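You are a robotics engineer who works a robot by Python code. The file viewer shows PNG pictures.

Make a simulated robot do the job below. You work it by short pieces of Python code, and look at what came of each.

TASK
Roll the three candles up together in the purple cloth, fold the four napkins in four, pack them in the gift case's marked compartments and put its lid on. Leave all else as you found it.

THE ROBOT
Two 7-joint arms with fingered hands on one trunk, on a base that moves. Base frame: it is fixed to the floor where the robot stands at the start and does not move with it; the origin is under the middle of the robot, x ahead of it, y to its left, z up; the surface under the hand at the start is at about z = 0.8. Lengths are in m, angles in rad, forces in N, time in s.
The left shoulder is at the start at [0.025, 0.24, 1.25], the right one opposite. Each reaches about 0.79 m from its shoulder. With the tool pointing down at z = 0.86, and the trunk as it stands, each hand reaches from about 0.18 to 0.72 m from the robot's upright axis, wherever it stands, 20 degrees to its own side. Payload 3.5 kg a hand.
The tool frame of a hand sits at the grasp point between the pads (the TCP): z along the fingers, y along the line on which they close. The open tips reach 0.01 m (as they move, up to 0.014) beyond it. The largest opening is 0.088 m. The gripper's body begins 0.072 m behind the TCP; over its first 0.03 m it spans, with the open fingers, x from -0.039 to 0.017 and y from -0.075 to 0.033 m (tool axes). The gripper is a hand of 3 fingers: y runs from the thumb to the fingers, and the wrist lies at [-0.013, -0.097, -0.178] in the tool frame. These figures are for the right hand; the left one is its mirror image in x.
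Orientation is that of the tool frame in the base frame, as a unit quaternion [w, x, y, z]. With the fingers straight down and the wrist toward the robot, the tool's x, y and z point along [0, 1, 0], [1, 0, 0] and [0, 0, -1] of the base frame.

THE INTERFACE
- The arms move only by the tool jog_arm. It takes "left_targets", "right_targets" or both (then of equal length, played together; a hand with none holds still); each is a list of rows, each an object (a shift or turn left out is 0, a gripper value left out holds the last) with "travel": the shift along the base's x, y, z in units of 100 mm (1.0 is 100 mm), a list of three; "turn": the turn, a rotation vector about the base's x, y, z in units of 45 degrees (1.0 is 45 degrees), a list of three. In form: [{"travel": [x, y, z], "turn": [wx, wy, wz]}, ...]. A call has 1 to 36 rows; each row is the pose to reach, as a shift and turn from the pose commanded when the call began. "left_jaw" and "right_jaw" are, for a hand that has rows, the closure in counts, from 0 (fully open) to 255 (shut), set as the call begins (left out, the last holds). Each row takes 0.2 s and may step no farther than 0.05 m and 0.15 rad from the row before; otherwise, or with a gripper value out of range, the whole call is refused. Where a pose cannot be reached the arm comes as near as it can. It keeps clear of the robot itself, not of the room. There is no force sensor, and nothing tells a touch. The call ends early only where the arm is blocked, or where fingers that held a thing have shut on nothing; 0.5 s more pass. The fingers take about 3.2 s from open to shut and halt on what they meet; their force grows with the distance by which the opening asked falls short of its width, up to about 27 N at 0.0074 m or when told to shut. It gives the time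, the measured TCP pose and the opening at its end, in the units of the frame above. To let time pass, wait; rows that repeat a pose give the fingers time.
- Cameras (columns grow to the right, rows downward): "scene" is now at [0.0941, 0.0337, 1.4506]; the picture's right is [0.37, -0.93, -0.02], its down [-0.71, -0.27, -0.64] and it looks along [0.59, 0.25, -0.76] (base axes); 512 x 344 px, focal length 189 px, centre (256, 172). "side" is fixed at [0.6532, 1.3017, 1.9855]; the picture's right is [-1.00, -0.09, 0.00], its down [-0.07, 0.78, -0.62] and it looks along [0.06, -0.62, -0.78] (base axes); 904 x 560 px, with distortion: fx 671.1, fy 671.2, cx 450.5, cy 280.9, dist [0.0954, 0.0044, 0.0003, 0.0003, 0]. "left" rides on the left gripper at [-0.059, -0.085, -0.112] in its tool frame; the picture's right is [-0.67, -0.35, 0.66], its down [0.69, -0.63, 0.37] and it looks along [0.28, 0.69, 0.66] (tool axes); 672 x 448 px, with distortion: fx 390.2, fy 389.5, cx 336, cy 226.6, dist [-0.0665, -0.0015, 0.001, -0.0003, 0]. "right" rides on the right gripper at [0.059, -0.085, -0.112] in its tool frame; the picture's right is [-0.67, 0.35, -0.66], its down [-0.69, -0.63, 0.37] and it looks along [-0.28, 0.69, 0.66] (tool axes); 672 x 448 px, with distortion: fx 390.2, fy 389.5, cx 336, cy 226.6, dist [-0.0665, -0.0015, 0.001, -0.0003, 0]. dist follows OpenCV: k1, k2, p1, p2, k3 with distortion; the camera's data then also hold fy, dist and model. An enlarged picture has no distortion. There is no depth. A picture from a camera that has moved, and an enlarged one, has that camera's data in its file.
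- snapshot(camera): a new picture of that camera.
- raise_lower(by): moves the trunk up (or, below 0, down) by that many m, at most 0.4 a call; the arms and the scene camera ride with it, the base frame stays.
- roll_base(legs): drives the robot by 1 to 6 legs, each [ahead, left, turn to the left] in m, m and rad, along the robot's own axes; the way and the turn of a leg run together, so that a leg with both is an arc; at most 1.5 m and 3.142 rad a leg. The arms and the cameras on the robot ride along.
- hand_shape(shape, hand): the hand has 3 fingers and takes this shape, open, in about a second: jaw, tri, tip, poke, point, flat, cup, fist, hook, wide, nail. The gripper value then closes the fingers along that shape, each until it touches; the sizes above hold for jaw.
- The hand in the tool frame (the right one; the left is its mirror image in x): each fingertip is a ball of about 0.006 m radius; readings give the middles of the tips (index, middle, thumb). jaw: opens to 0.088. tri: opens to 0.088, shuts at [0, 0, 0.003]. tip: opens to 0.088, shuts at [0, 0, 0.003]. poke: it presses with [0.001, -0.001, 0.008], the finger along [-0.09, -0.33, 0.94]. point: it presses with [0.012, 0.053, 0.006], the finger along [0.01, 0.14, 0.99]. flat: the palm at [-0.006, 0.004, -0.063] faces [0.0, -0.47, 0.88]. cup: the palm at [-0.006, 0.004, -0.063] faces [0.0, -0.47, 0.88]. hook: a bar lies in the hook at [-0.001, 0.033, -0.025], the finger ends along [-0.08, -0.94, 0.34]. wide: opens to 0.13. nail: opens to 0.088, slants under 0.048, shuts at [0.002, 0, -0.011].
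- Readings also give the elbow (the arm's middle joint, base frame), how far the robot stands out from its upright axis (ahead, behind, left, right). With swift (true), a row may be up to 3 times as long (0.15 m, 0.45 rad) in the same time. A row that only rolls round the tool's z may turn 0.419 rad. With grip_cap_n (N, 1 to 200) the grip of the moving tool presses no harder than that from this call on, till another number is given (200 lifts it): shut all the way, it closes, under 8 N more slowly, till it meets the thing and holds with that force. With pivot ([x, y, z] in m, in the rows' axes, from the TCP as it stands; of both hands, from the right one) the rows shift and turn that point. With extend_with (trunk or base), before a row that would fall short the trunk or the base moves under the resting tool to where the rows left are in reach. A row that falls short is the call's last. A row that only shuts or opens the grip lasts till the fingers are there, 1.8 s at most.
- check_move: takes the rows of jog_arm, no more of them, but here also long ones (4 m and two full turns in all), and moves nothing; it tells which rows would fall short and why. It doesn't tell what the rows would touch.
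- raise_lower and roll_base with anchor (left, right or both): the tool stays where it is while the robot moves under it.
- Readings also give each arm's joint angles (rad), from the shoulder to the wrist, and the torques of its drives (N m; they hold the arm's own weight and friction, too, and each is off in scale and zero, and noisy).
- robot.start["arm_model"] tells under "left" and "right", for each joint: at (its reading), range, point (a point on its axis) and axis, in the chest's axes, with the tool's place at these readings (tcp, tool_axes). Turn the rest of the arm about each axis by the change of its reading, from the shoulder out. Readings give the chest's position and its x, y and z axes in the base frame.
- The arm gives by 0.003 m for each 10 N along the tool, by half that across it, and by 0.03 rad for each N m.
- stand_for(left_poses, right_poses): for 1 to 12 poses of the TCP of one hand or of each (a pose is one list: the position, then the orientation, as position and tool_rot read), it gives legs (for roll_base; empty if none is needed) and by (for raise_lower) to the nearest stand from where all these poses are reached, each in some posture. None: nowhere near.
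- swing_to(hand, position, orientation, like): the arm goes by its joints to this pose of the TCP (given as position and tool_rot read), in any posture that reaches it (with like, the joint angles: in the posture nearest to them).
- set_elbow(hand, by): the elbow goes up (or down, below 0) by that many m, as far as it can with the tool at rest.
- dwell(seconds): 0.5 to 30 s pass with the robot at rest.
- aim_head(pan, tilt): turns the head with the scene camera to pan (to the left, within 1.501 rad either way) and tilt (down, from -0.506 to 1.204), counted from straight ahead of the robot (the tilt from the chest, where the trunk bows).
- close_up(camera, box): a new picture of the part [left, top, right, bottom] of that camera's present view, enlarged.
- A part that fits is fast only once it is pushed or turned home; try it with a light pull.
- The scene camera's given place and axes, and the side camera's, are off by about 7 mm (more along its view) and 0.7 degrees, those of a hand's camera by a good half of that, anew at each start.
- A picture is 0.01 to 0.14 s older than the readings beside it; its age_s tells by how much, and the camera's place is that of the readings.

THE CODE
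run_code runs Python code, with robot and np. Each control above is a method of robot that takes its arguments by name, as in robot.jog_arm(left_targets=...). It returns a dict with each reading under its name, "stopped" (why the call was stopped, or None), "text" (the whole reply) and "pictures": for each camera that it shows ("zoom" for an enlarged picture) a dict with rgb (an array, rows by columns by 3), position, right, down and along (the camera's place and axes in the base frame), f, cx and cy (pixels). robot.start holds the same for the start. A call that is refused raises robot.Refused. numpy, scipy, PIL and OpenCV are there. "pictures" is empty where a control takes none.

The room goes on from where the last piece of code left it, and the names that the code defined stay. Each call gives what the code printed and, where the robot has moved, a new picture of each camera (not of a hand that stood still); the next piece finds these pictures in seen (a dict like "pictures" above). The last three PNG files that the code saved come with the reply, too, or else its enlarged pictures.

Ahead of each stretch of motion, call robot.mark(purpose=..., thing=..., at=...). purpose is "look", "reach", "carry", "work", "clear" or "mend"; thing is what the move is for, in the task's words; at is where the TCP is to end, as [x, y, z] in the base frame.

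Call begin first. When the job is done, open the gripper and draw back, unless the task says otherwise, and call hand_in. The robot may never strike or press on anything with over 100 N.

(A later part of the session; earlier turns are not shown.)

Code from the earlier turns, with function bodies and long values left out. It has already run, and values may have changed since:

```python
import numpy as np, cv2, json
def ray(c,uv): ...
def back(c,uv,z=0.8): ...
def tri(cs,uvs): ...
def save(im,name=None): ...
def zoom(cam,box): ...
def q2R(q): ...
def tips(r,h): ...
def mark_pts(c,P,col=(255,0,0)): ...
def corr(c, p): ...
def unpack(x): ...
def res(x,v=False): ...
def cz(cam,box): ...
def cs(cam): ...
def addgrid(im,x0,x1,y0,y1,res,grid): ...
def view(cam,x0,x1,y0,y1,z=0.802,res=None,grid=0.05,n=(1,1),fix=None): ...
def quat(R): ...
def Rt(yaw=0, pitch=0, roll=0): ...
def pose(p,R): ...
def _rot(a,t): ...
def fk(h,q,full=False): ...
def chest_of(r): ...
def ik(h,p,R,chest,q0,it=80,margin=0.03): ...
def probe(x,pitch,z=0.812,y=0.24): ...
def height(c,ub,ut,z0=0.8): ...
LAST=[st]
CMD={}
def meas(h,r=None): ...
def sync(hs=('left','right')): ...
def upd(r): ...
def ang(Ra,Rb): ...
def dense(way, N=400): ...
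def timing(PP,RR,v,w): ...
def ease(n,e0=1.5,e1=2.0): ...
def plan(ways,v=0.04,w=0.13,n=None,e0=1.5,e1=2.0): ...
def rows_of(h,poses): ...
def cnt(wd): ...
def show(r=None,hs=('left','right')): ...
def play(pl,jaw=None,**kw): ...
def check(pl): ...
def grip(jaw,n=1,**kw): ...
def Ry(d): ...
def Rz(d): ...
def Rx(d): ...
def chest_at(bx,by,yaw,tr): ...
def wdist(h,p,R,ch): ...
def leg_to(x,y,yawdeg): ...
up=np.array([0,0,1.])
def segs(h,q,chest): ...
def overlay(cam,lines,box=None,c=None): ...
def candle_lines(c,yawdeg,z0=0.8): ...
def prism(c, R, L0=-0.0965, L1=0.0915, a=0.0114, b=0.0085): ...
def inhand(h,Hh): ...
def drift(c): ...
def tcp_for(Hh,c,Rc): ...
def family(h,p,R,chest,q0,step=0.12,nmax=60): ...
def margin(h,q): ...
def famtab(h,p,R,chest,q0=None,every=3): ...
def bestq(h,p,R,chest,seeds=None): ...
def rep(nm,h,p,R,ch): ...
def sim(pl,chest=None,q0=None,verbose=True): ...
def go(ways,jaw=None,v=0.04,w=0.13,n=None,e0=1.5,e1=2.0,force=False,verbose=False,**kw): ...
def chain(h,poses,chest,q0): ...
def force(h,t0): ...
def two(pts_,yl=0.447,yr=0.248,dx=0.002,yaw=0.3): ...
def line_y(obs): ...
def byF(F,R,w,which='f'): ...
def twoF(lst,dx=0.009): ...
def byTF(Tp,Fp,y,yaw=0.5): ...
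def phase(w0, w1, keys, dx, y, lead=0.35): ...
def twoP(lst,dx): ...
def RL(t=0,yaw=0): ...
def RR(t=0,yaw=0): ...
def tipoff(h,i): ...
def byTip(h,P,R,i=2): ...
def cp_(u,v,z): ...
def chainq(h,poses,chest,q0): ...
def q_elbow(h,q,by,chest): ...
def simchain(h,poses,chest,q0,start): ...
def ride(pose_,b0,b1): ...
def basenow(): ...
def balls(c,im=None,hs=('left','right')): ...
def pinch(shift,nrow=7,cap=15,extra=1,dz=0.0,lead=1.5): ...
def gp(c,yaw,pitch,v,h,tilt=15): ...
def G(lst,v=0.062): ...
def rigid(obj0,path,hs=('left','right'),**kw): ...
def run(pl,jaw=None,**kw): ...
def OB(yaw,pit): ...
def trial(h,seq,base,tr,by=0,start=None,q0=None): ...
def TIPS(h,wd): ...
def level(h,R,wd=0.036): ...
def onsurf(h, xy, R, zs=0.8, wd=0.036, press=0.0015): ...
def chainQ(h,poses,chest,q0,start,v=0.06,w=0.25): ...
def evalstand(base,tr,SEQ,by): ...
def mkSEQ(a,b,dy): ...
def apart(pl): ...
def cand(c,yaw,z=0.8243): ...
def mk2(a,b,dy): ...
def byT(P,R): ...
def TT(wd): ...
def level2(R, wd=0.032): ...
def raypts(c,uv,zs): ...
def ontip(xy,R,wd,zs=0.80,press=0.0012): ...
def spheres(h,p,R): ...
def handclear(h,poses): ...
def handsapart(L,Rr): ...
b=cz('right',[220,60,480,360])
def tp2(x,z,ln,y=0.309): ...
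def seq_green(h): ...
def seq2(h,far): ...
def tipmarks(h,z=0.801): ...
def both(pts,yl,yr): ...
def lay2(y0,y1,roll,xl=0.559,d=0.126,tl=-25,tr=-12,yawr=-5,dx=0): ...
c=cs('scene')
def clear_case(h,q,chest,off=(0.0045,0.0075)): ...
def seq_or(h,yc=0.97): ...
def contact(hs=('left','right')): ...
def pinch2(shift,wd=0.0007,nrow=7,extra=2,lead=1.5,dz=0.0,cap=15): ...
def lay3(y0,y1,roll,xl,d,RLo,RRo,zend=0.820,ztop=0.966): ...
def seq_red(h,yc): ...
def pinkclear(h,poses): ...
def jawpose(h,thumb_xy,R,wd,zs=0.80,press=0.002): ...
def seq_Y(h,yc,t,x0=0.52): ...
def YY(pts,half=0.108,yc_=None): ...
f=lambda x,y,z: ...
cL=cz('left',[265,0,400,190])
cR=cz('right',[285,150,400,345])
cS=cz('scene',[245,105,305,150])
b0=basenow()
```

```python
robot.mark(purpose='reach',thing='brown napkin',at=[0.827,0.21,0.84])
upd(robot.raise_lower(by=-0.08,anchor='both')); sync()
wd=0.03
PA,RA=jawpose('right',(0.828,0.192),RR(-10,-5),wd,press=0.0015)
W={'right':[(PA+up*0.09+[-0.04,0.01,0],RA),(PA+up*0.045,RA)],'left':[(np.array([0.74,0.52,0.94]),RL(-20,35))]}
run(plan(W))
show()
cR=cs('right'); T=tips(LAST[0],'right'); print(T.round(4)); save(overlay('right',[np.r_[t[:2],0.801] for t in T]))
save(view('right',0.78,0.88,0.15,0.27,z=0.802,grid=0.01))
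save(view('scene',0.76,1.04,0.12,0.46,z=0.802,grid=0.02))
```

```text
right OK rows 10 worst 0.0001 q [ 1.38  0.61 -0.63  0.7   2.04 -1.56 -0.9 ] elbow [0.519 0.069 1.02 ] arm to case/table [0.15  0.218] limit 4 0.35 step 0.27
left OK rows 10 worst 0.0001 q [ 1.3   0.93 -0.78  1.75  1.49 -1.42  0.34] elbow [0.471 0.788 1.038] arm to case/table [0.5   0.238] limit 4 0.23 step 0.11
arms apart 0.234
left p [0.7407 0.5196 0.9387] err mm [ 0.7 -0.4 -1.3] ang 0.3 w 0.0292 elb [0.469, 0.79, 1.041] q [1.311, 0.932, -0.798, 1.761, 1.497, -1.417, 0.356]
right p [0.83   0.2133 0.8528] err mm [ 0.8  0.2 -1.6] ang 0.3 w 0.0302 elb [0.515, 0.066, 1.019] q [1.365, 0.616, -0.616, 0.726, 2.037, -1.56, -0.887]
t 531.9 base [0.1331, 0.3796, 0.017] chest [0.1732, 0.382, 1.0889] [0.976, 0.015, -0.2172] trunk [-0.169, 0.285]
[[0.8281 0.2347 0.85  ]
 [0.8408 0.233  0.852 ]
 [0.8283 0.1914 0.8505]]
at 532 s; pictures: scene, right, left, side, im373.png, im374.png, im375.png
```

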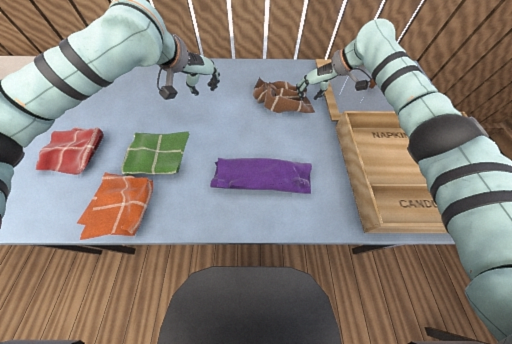

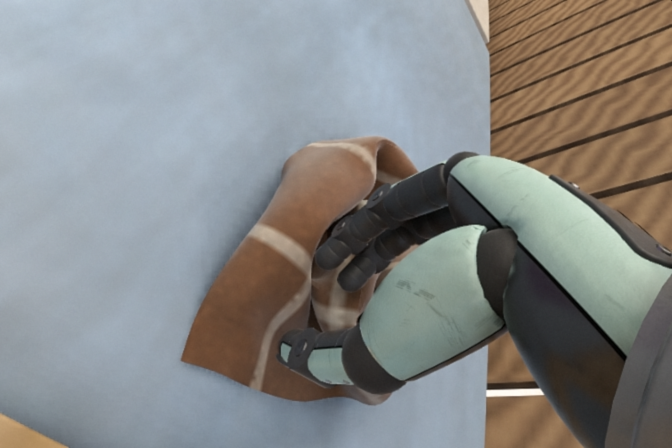

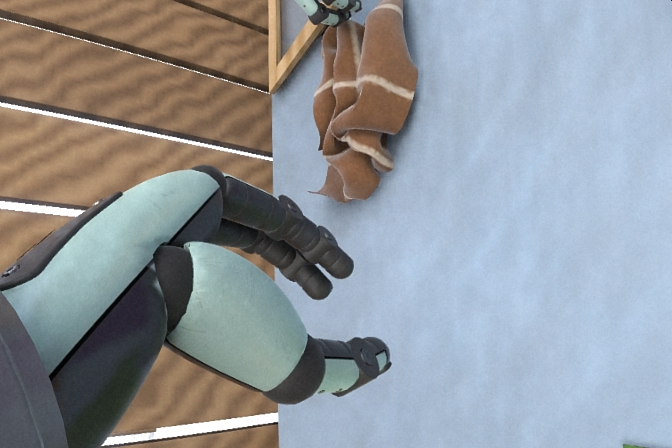

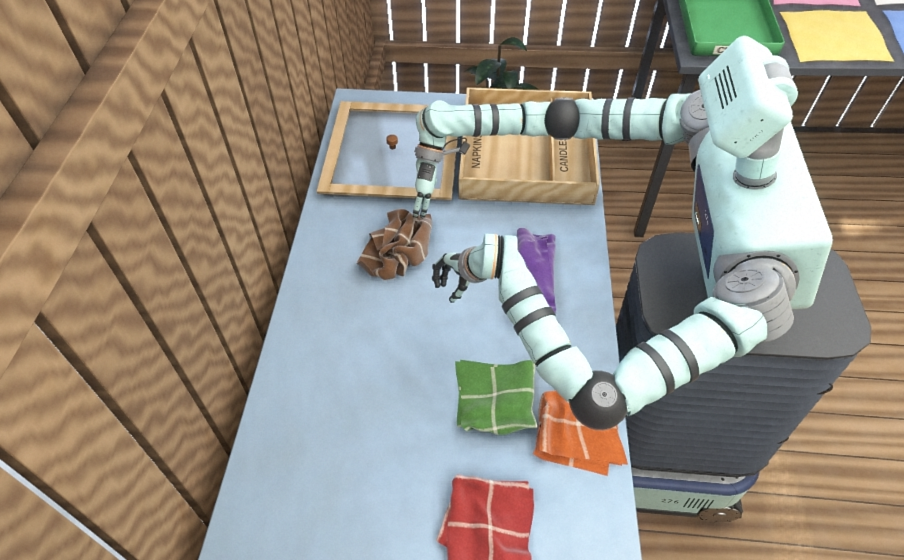

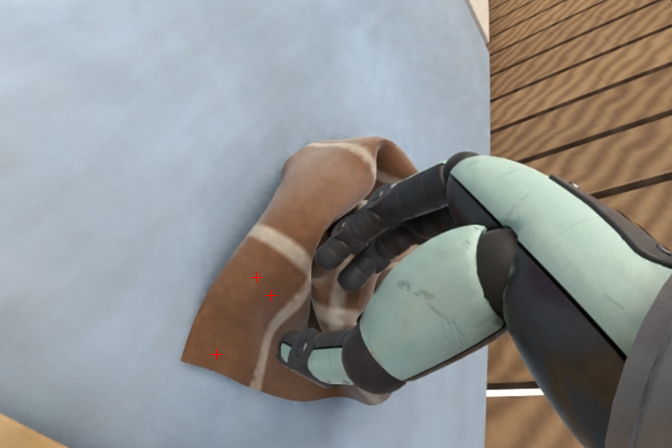

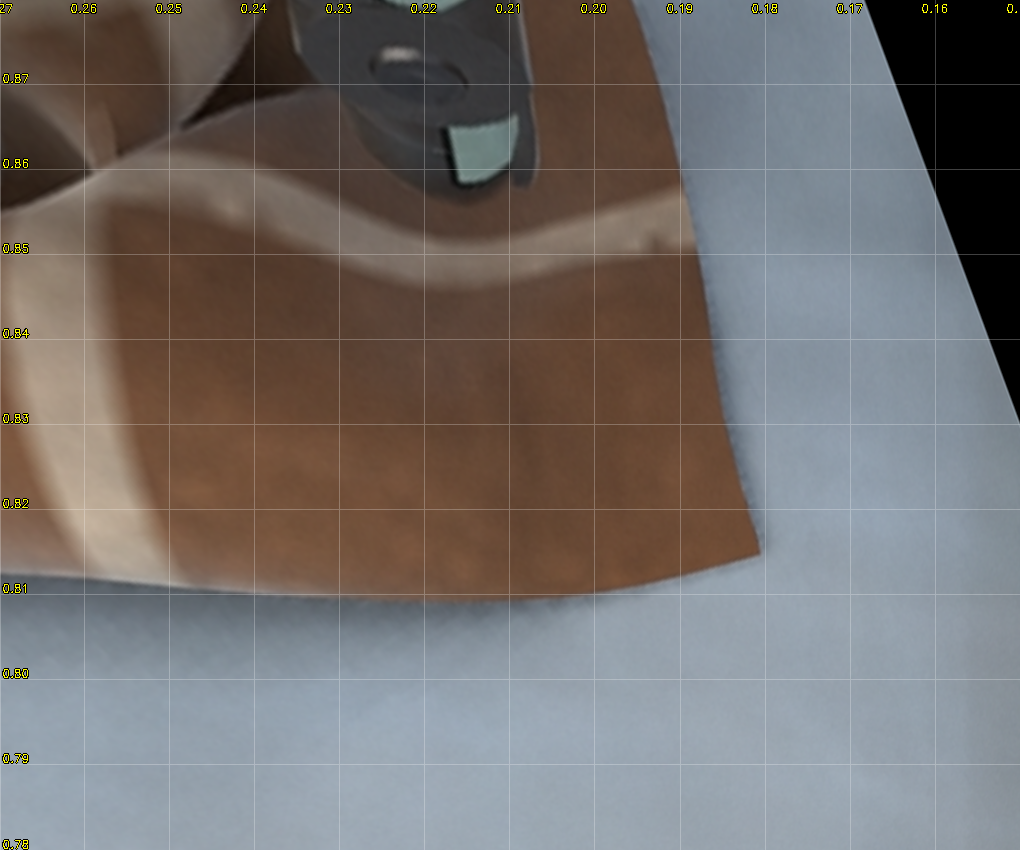

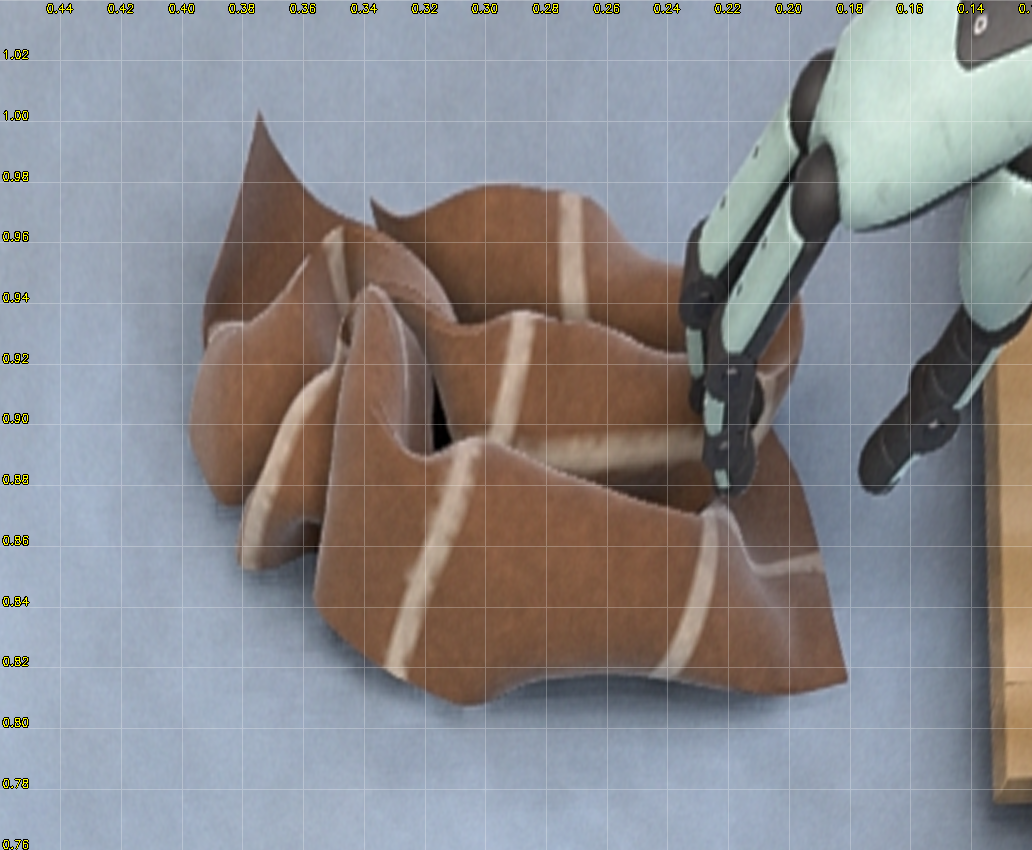

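```python
import inspect
show()
```

```text
left p [0.7407 0.5196 0.9387] err mm [ 0.7 -0.4 -1.3] ang 0.3 w 0.0292 elb [0.469, 0.79, 1.041] q [1.311, 0.932, -0.798, 1.761, 1.497, -1.417, 0.356]
right p [0.83   0.2133 0.8528] err mm [ 0.8  0.2 -1.6] ang 0.3 w 0.0302 elb [0.515, 0.066, 1.019] q [1.365, 0.616, -0.616, 0.726, 2.037, -1.56, -0.887]
t 531.9 base [0.1331, 0.3796, 0.017] chest [0.1732, 0.382, 1.0889] [0.976, 0.015, -0.2172] trunk [-0.169, 0.285]
at 532 s; pictures: none, as the robot has not moved
```

```python
a=view('scene',0.45,1.15,0.05,0.75,z=0.803,res=0.0008)
save('a.png',a)
b=overlay('right',tipmarks('right'))
save('b.png',b)
c=view('side',0.3,1.2,-0.3,1.1,z=0.803,res=0.0012,fix=drift)
save('c.png',c)
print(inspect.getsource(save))
```

```text
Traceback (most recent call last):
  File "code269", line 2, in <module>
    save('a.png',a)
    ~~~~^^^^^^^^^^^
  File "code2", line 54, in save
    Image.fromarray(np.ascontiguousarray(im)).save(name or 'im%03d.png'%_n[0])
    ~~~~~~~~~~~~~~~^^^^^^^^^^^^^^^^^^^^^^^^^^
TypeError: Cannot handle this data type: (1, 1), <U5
at 532 s; pictures: 1222_zoom.png
```

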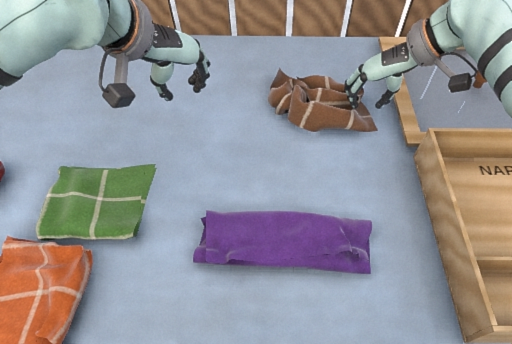

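```python
save(a,'a.png')
b=overlay('right',tipmarks('right'))
save(b,'b.png')
c=view('side',0.3,1.2,-0.3,1.1,z=0.803,res=0.0012,fix=drift)
save(c,'c.png')
```

```text
at 532 s; pictures: a.png, b.png, c.png
```

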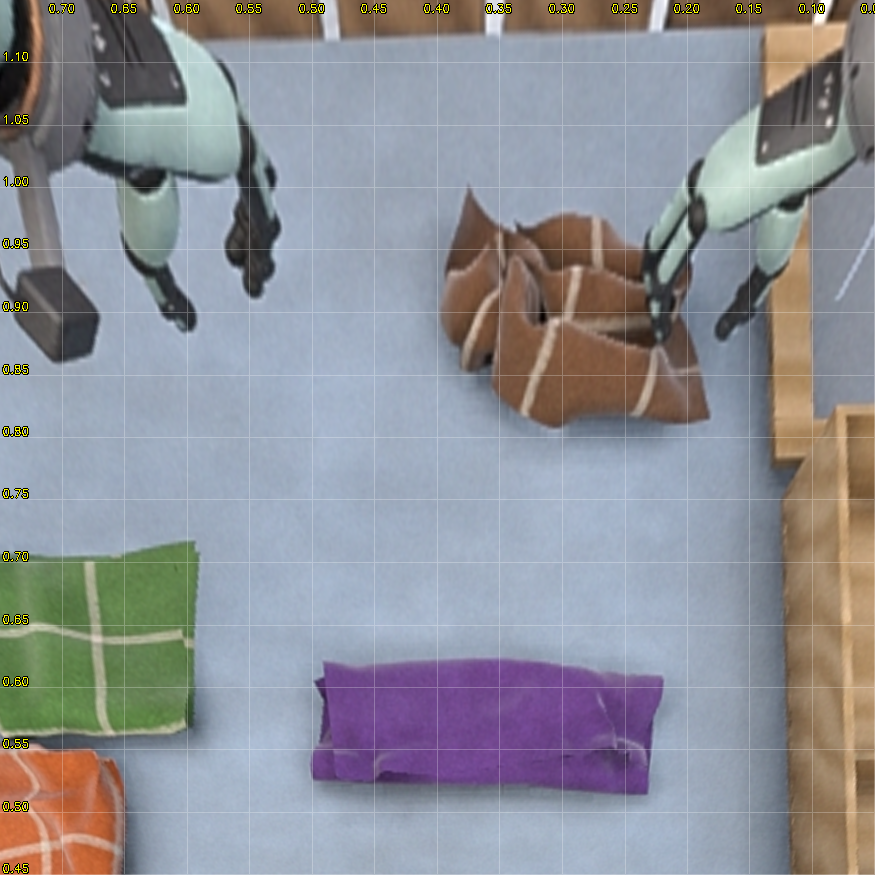

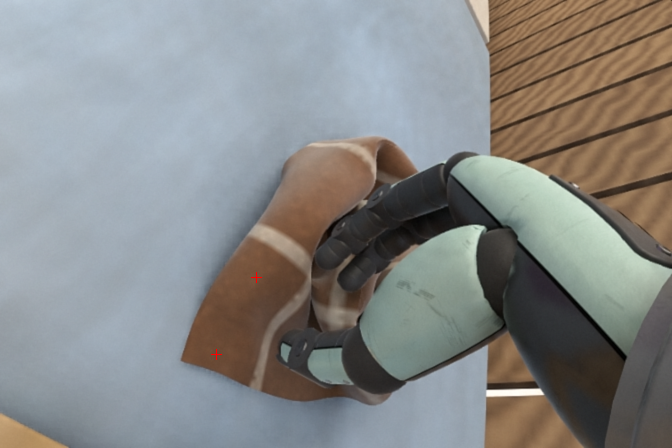

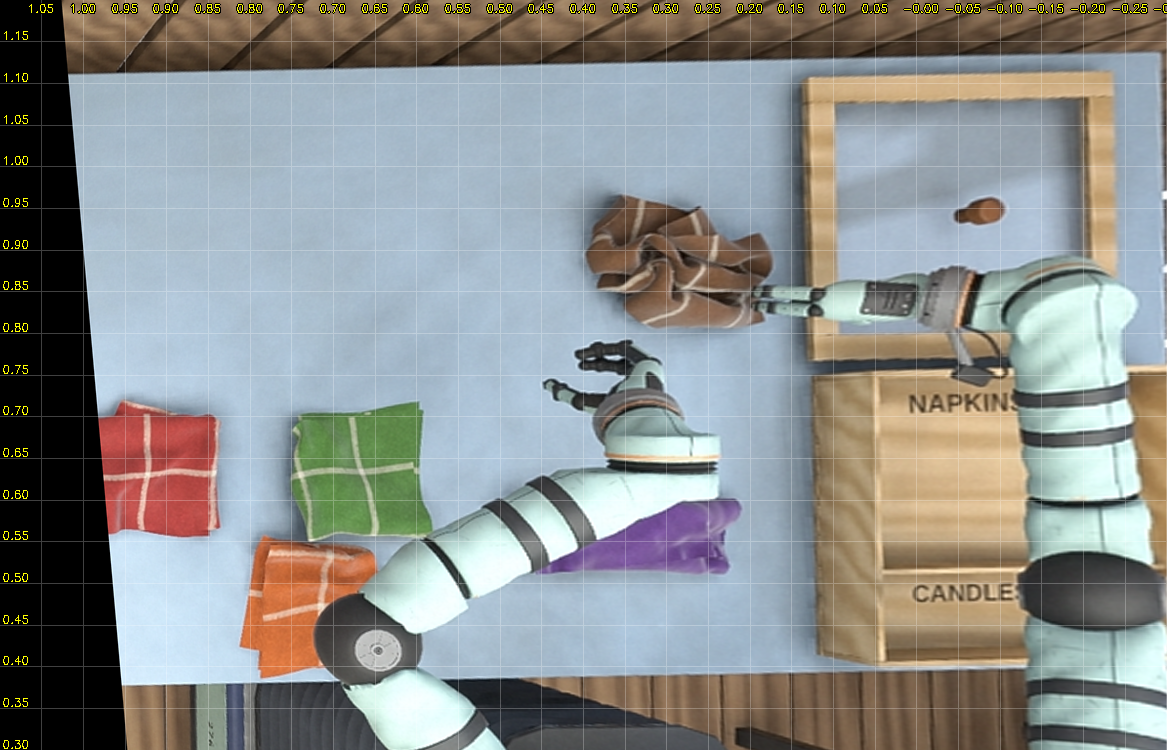

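```python
print(PA, handclear('right',[(PA,RA)]))
PA2=PA+np.array([0,0.002,0])
t0={h:np.array(LAST[0][h+'_joint torques']) for h in ('left','right')}
robot.mark(purpose='reach',thing='brown napkin',at=PA2.tolist())
go({'right':[(PA2,RA)]},v=0.02)
print(contact(('right',)))
save(cs('right')['rgb'],'b.png')
```

```text
[0.8292 0.2131 0.8094] (np.float64(0.014), np.float64(0.033))
right [-1.2 -3.5  8.2] [[0.8268, 0.237, 0.8077], [0.8292, 0.1936, 0.8091]] [0.0002 0.0008 0.002 ] 0.031
True
at 533 s; pictures: scene, right, side, b.png
```

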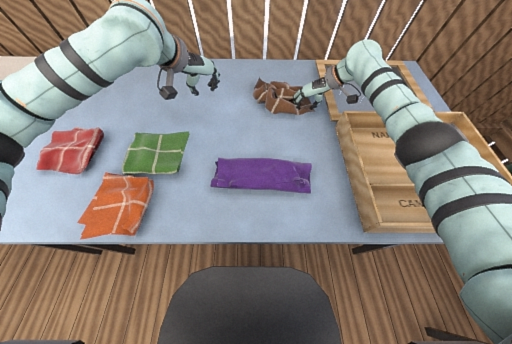

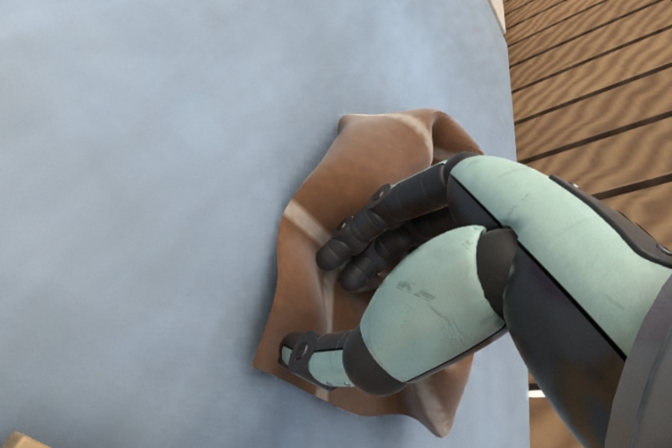

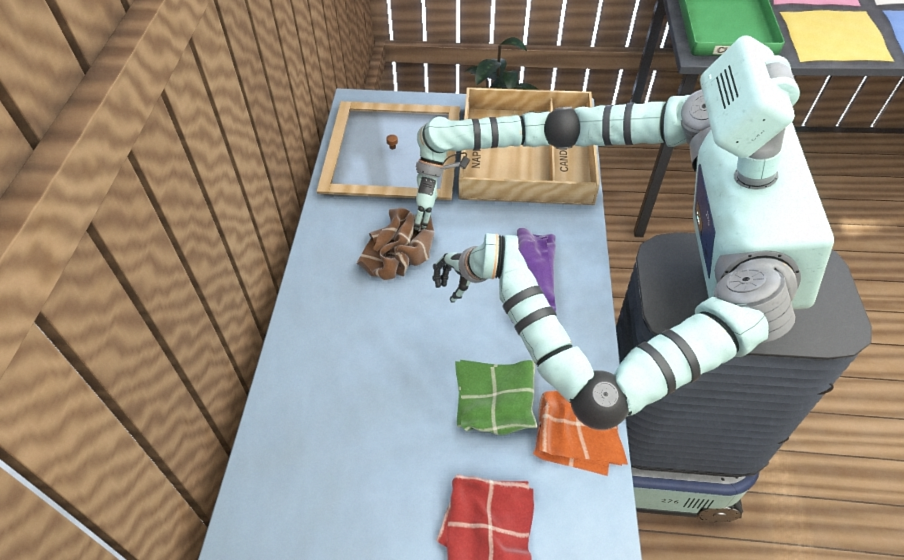

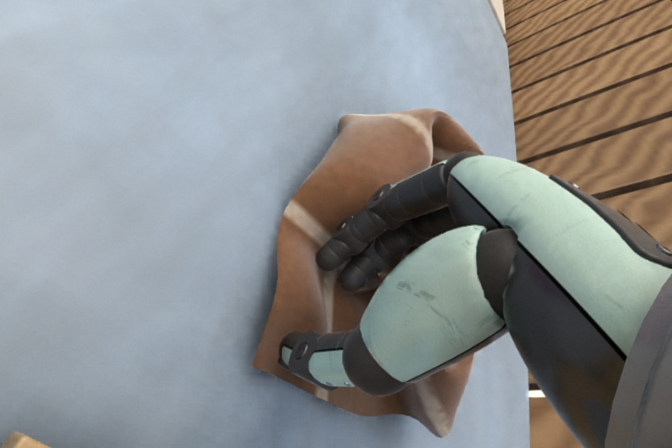

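```python
robot.mark(purpose='work',thing='brown napkin',at=(CMD['right'][0]+up*0.05).tolist())
pinch2({'right':np.array([0,0,0.0004])},wd=0.0,nrow=7,extra=2,cap=6,dz=0.0018)
p,R=CMD['right']
go({'right':[(p+np.array([-0.012,0.004,0.05]),R)]},v=0.02)
print(LAST[0]['right_grip_width'],LAST[0]['right_fingertips'])
```

```text
right 0.0 [[0.0046, 0.0068, 0.0028], [-0.0091, 0.0023, 0.0044], [-0.0011, -0.0081, 0.0037]]
0.0 [[0.0046, 0.0068, 0.0028], [-0.0091, 0.0023, 0.0044], [0.0002, -0.0075, 0.0032]]
at 538 s; pictures: scene, right, side
```

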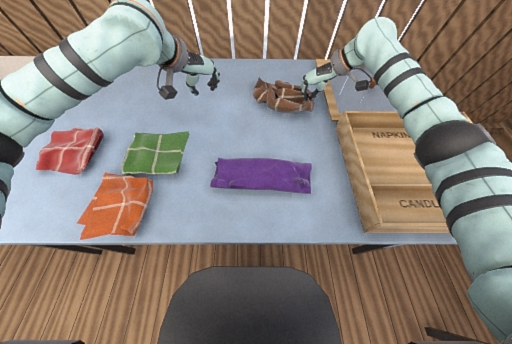

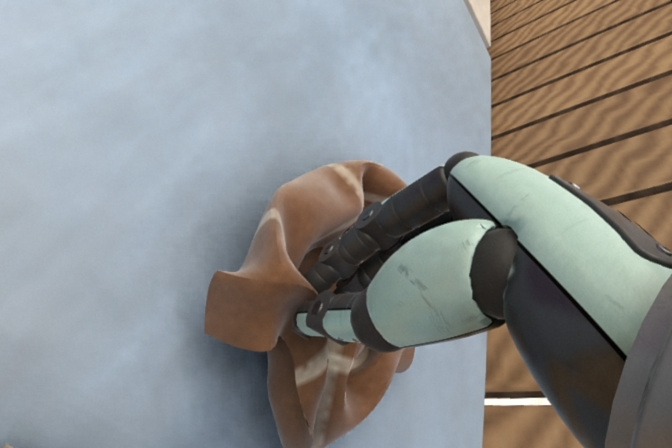

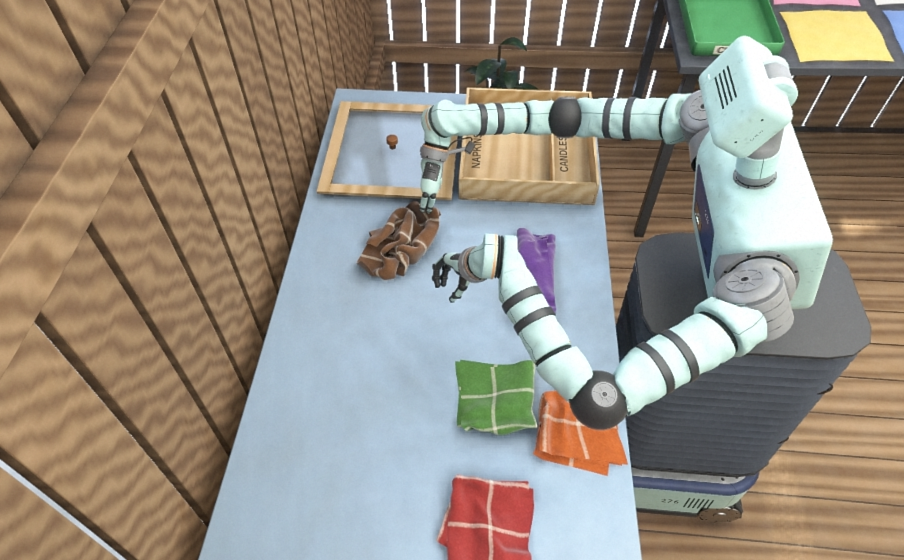

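```python
p,R=CMD['right']
tg=np.array([0.715,0.215,0.985])
robot.mark(purpose='work',thing='brown napkin',at=tg.tolist())
go({'right':[(np.array([0.775,0.217,0.925]),R),(tg,R)]},v=0.03,verbose=True)
print(LAST[0]['right_grip_width'],LAST[0]['right_fingertips'])
save(cz('scene',[215,45,365,146])['rgb'],'a.png')
save(cz('side',[330,150,540,320])['rgb'],'c.png')
save(cs('left')['rgb'],'b.png')
```

```text
right OK rows 8 worst 0.0002 q [ 1.28  1.   -0.59  1.56  2.21 -1.66 -0.27] elbow [ 0.473 -0.038  1.05 ] arm to case/table [0.144 0.212] limit 5 0.66 step 0.13
0.0 [[0.0046, 0.0068, 0.0028], [-0.0091, 0.0023, 0.0044], [0.0002, -0.0075, 0.0032]]
at 541 s; pictures: scene, right, side, a.png, c.png, b.png
```

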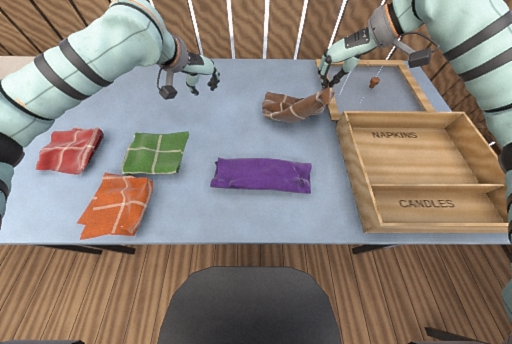

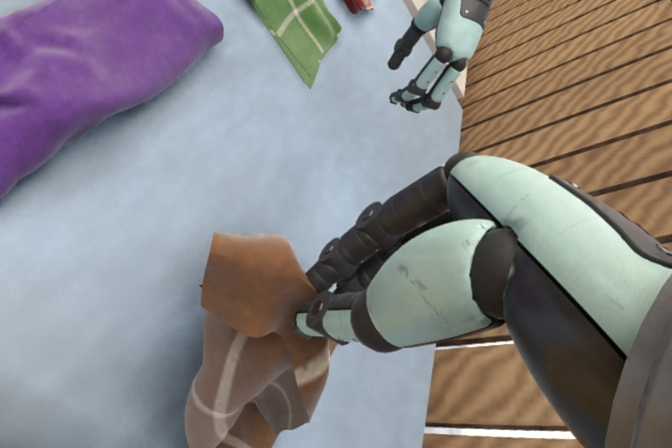

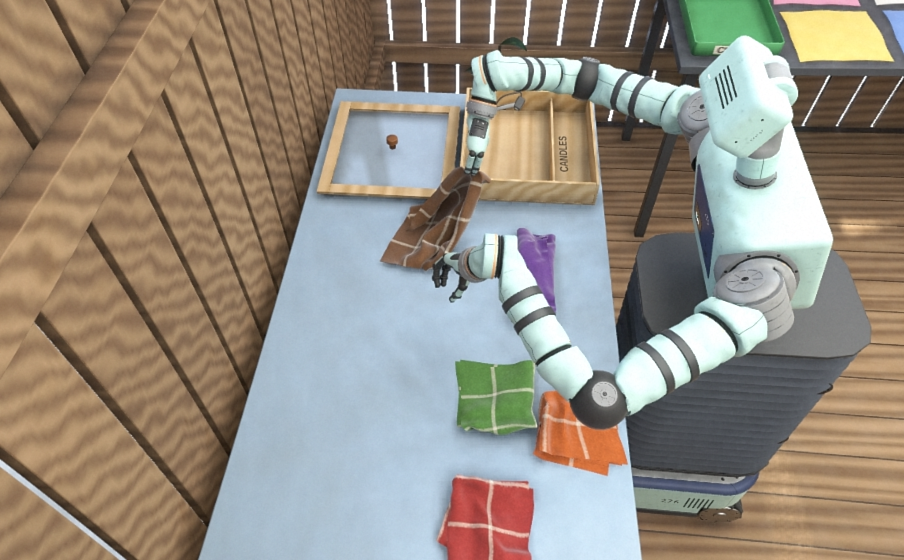

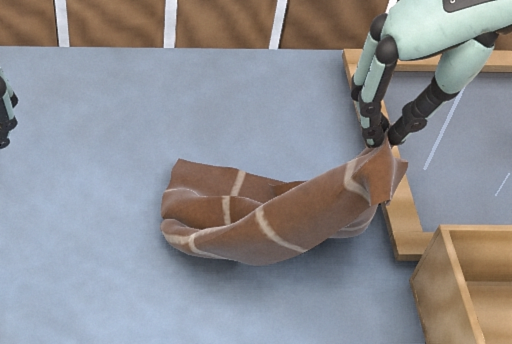

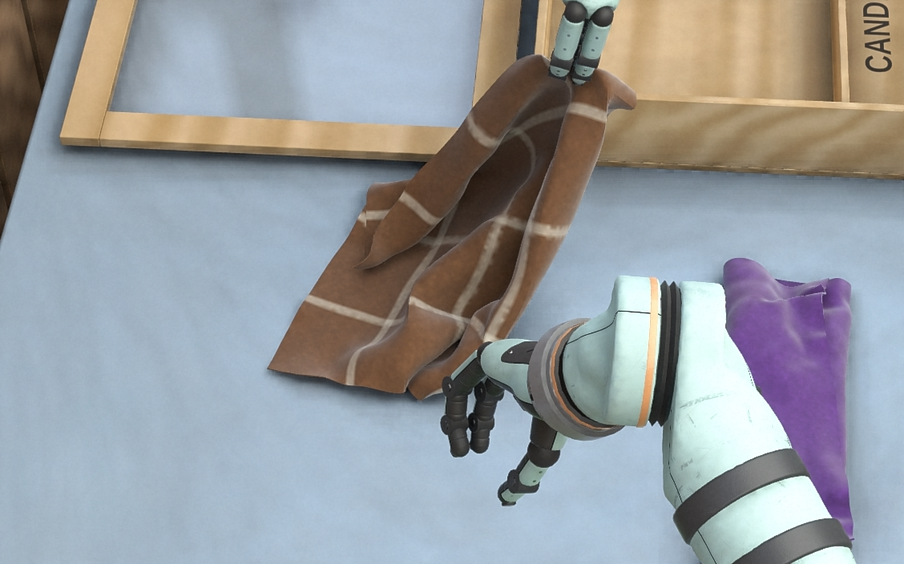

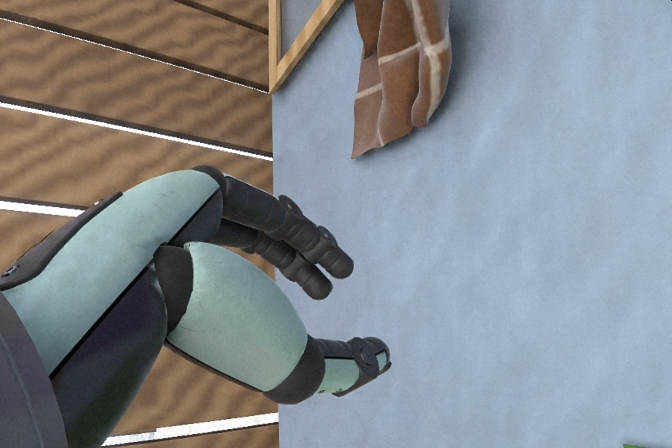

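```python
save(cz('scene',[252,70,342,130])['rgb'],'a.png')
save(cz('left',[290,0,530,160])['rgb'],'b.png')
save(cz('right',[110,210,450,448])['rgb'],'c.png')
```

```text
at 541 s; pictures: a.png, b.png, c.png
```

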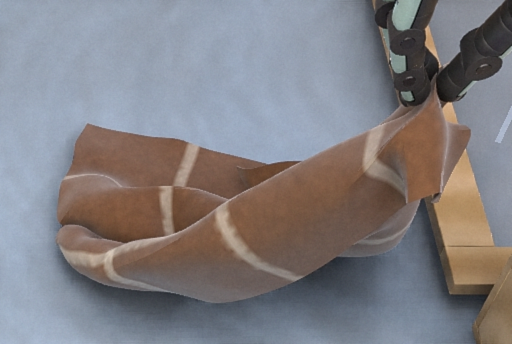

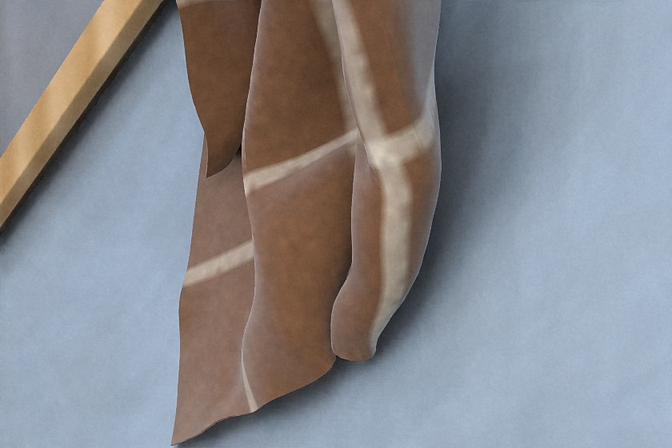

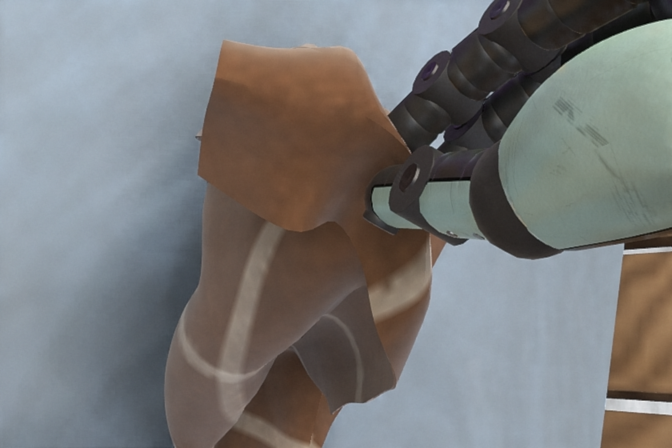

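```python
p,R=CMD['right']
for tg in ([0.72,0.25,1.095],[0.70,0.26,1.10],[0.74,0.25,1.09]):
    pl=plan({'right':[(np.array(tg),R)]},0.035,0.13); sim(pl,verbose=True); print(check(pl)[:60], handsapart([CMD['left']],[(np.array(tg),R)]))
```

```text
right OK rows 5 worst 0.0002 q [ 1.6   0.95 -0.66  1.39  2.36 -1.82 -0.11] elbow [ 0.501 -0.     1.12 ] arm to case/table [0.188 0.256] limit 5 0.5 step 0.1
every row is in reach
right fingertips at the last pose, as  [0.214]
right OK rows 6 worst 0.0001 q [ 1.6   0.97 -0.66  1.49  2.36 -1.8  -0.04] elbow [ 0.497 -0.006  1.122] arm to case/table [0.187 0.255] limit 5 0.5 step 0.08
every row is in reach
right fingertips at the last pose, as  [0.208]
right OK rows 5 worst 0.0 q [ 1.62  0.9  -0.66  1.28  2.34 -1.84 -0.17] elbow [0.508 0.013 1.119] arm to case/table [0.188 0.256] limit 5 0.52 step 0.1
every row is in reach
right fingertips at the last pose, as  [0.212]
at 541 s; pictures: scene, side
```

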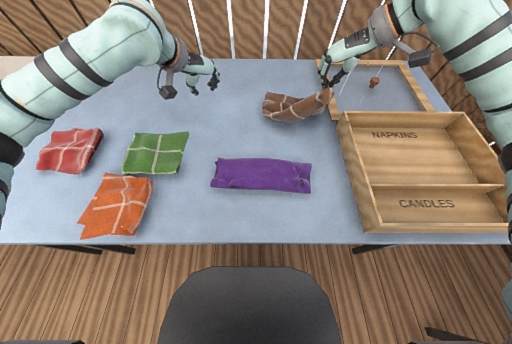

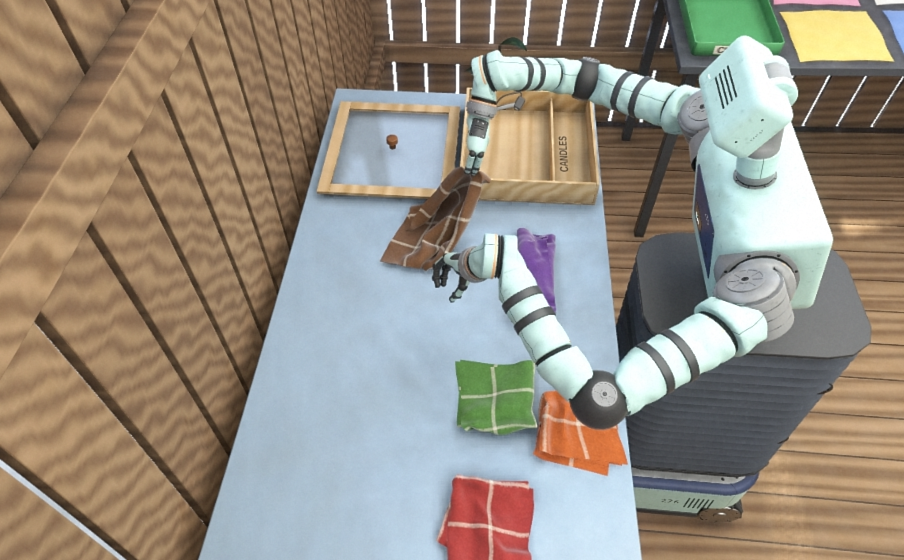

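```python
tg=np.array([0.72,0.27,1.10])
robot.mark(purpose='work',thing='brown napkin',at=tg.tolist())
go({'right':[(tg,R)]},v=0.03)
print(LAST[0]['right_grip_width'],LAST[0]['right_fingertips'])
save(cz('scene',[215,10,395,131])['rgb'],'a.png')
save(cz('side',[350,140,560,310])['rgb'],'c.png')
save(cs('left')['rgb'],'b.png')
```

```text
0.0 [[0.0046, 0.0068, 0.0028], [-0.0091, 0.0023, 0.0044], [0.0002, -0.0075, 0.0032]]
at 543 s; pictures: scene, right, side, a.png, c.png, b.png
```

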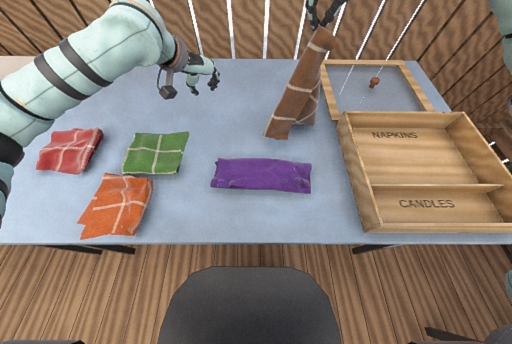

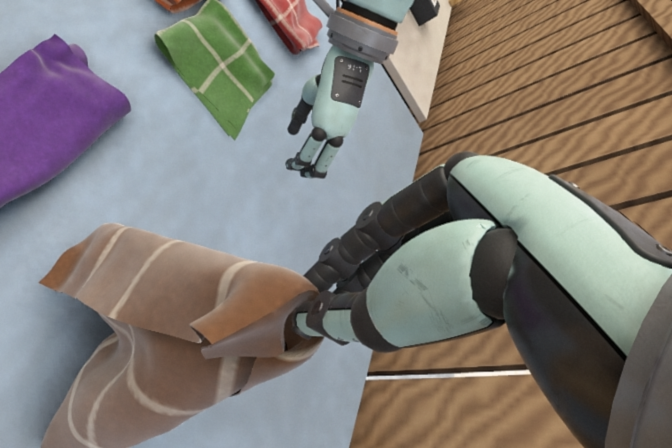

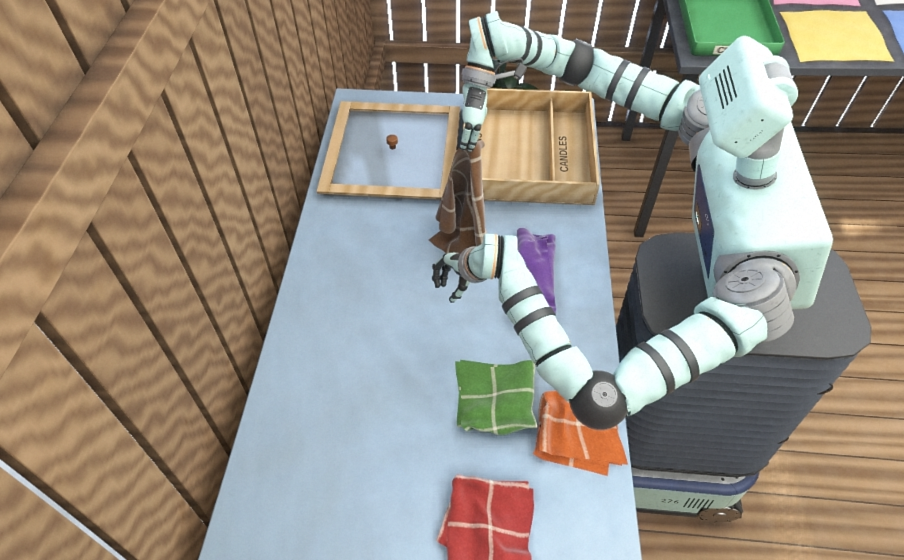

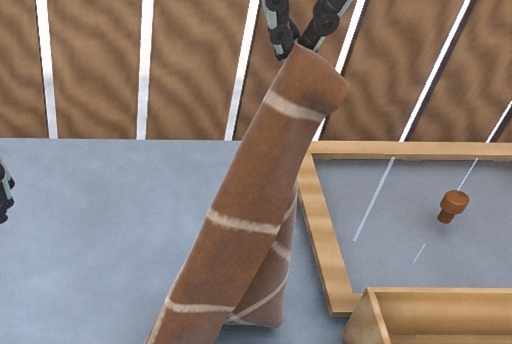

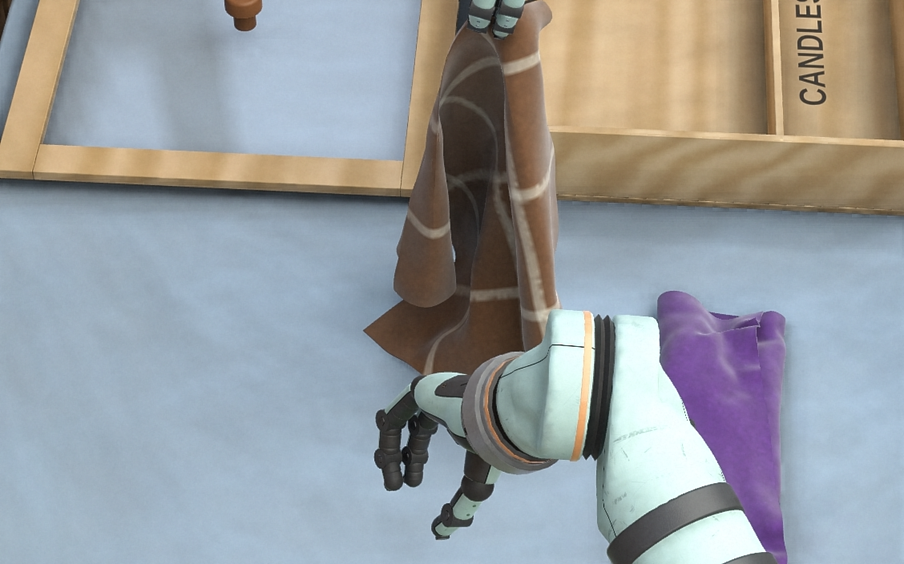

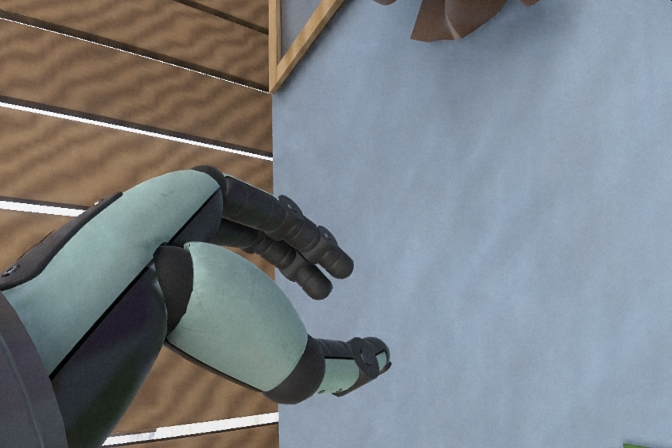

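```python
c1=cz('scene',[240,75,345,145]); save(c1['rgb'],'a.png')
c2=cz('right',[10,200,340,420]); save(c2['rgb'],'b.png')
c3=cz('left',[360,0,570,140]); save(c3['rgb'],'c.png')
```

```text
at 546 s; pictures: a.png, b.png, c.png
```

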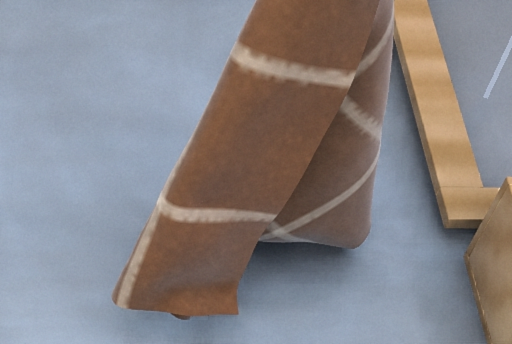

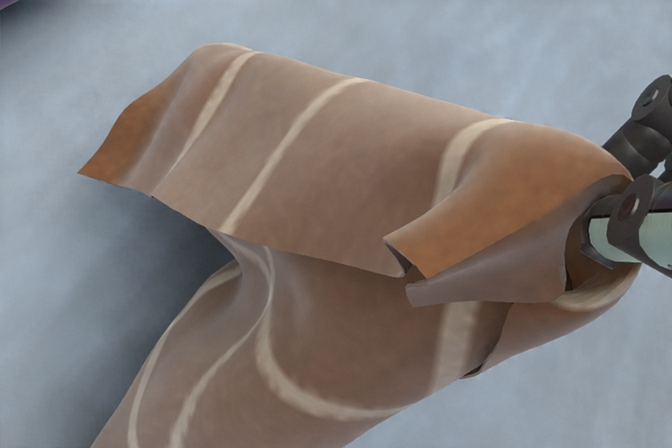

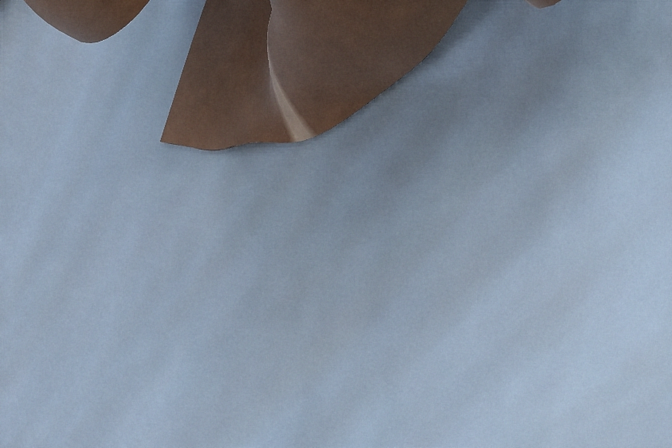

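```python
for n,a,b in (('D',(238,315),(78,173)),('stripe3@edge',(275,218),(153,196)),('stripe2@edge',(352,80),(228,232)),('stripe2 left',(237,55),(358,80)),('stripe3 left',(165,207),(250,53)),('bottom left',(113,300),(205,44))):
    print(n,tri([c1,c2],[a,b]))
```

```text
D (array([0.6674, 0.2857, 0.836 ]), [0.00012664097910685158, 0.0001266409791066297])
stripe3@edge (array([0.6833, 0.2755, 0.8993]), [0.0003257573858484377, 0.00032575738584845505])
stripe2@edge (array([0.6902, 0.2552, 0.9813]), [0.00016409693965935396, 0.0001640969396593925])
stripe2 left (array([0.6904, 0.3097, 0.9916]), [0.0011770436618364357, 0.001177043661836289])
stripe3 left (array([0.6737, 0.3345, 0.9123]), [0.002370623645163019, 0.0023706236451629353])
bottom left (array([0.6667, 0.3581, 0.8447]), [0.002950861955873643, 0.0029508619558736527])
at 546 s; pictures: none, as the robot has not moved
```

```python
p,R=CMD['right']
W=[(np.array([0.703,0.27,1.062]),R),(np.array([0.722,0.268,1.025]),R),(np.array([0.752,0.265,0.995]),R)]
robot.mark(purpose='work',thing='brown napkin',at=W[-1][0].tolist())
go({'right':W},v=0.02)
print(LAST[0]['right_fingertips'])
c1=cz('scene',[240,75,345,145]); save(c1['rgb'],'a.png')
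c2=cs('right'); save(c2['rgb'],'b.png')
c3=cs('left'); save(c3['rgb'],'c.png')
```

```text
[[0.0046, 0.0068, 0.0028], [-0.0091, 0.0023, 0.0044], [0.0002, -0.0075, 0.0032]]
at 548 s; pictures: scene, right, side, a.png, b.png, c.png
```

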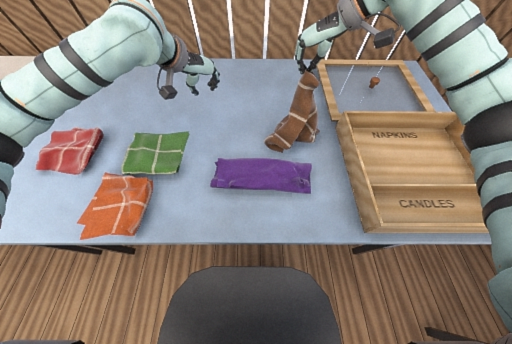

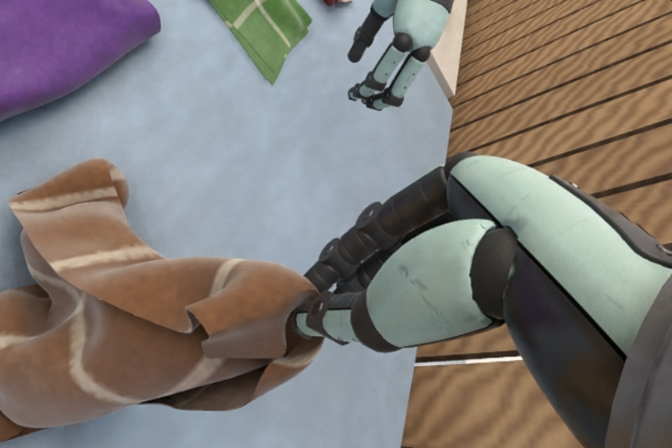

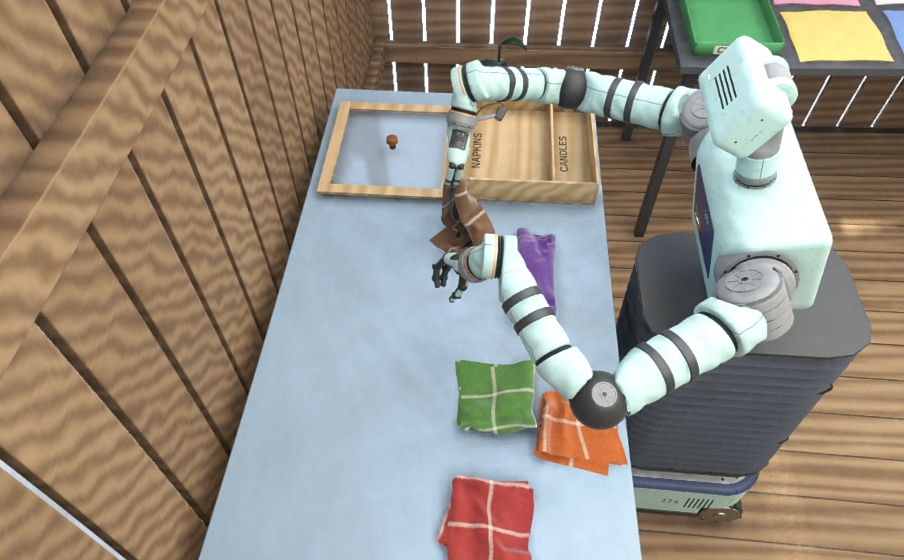

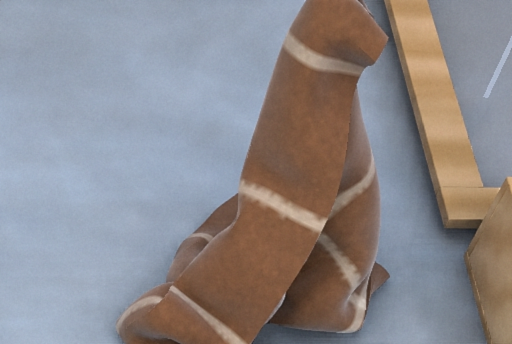

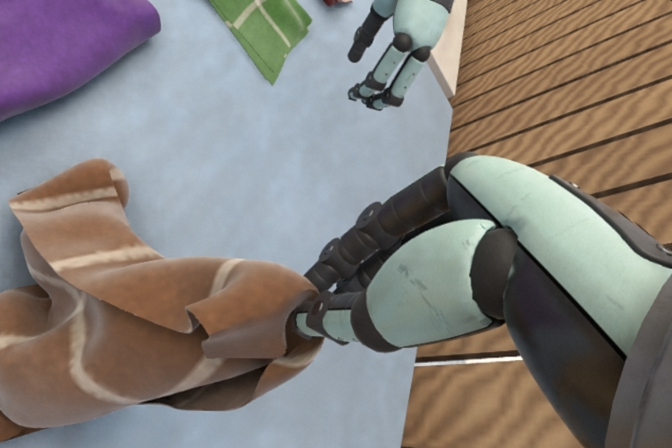

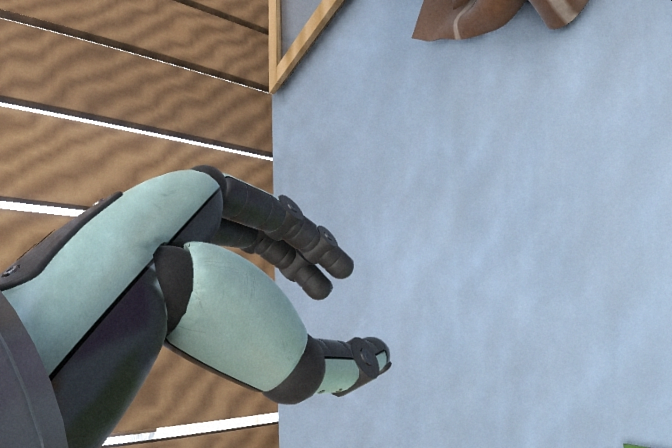

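```python
c1=cz('scene',[250,100,335,157]); save(c1['rgb'],'a.png')
c2=cz('right',[0,140,240,300]); save(c2['rgb'],'b.png')
c3=cz('side',[410,160,530,270]); save(c3['rgb'],'c.png')
```

```text
at 548 s; pictures: a.png, b.png, c.png
```

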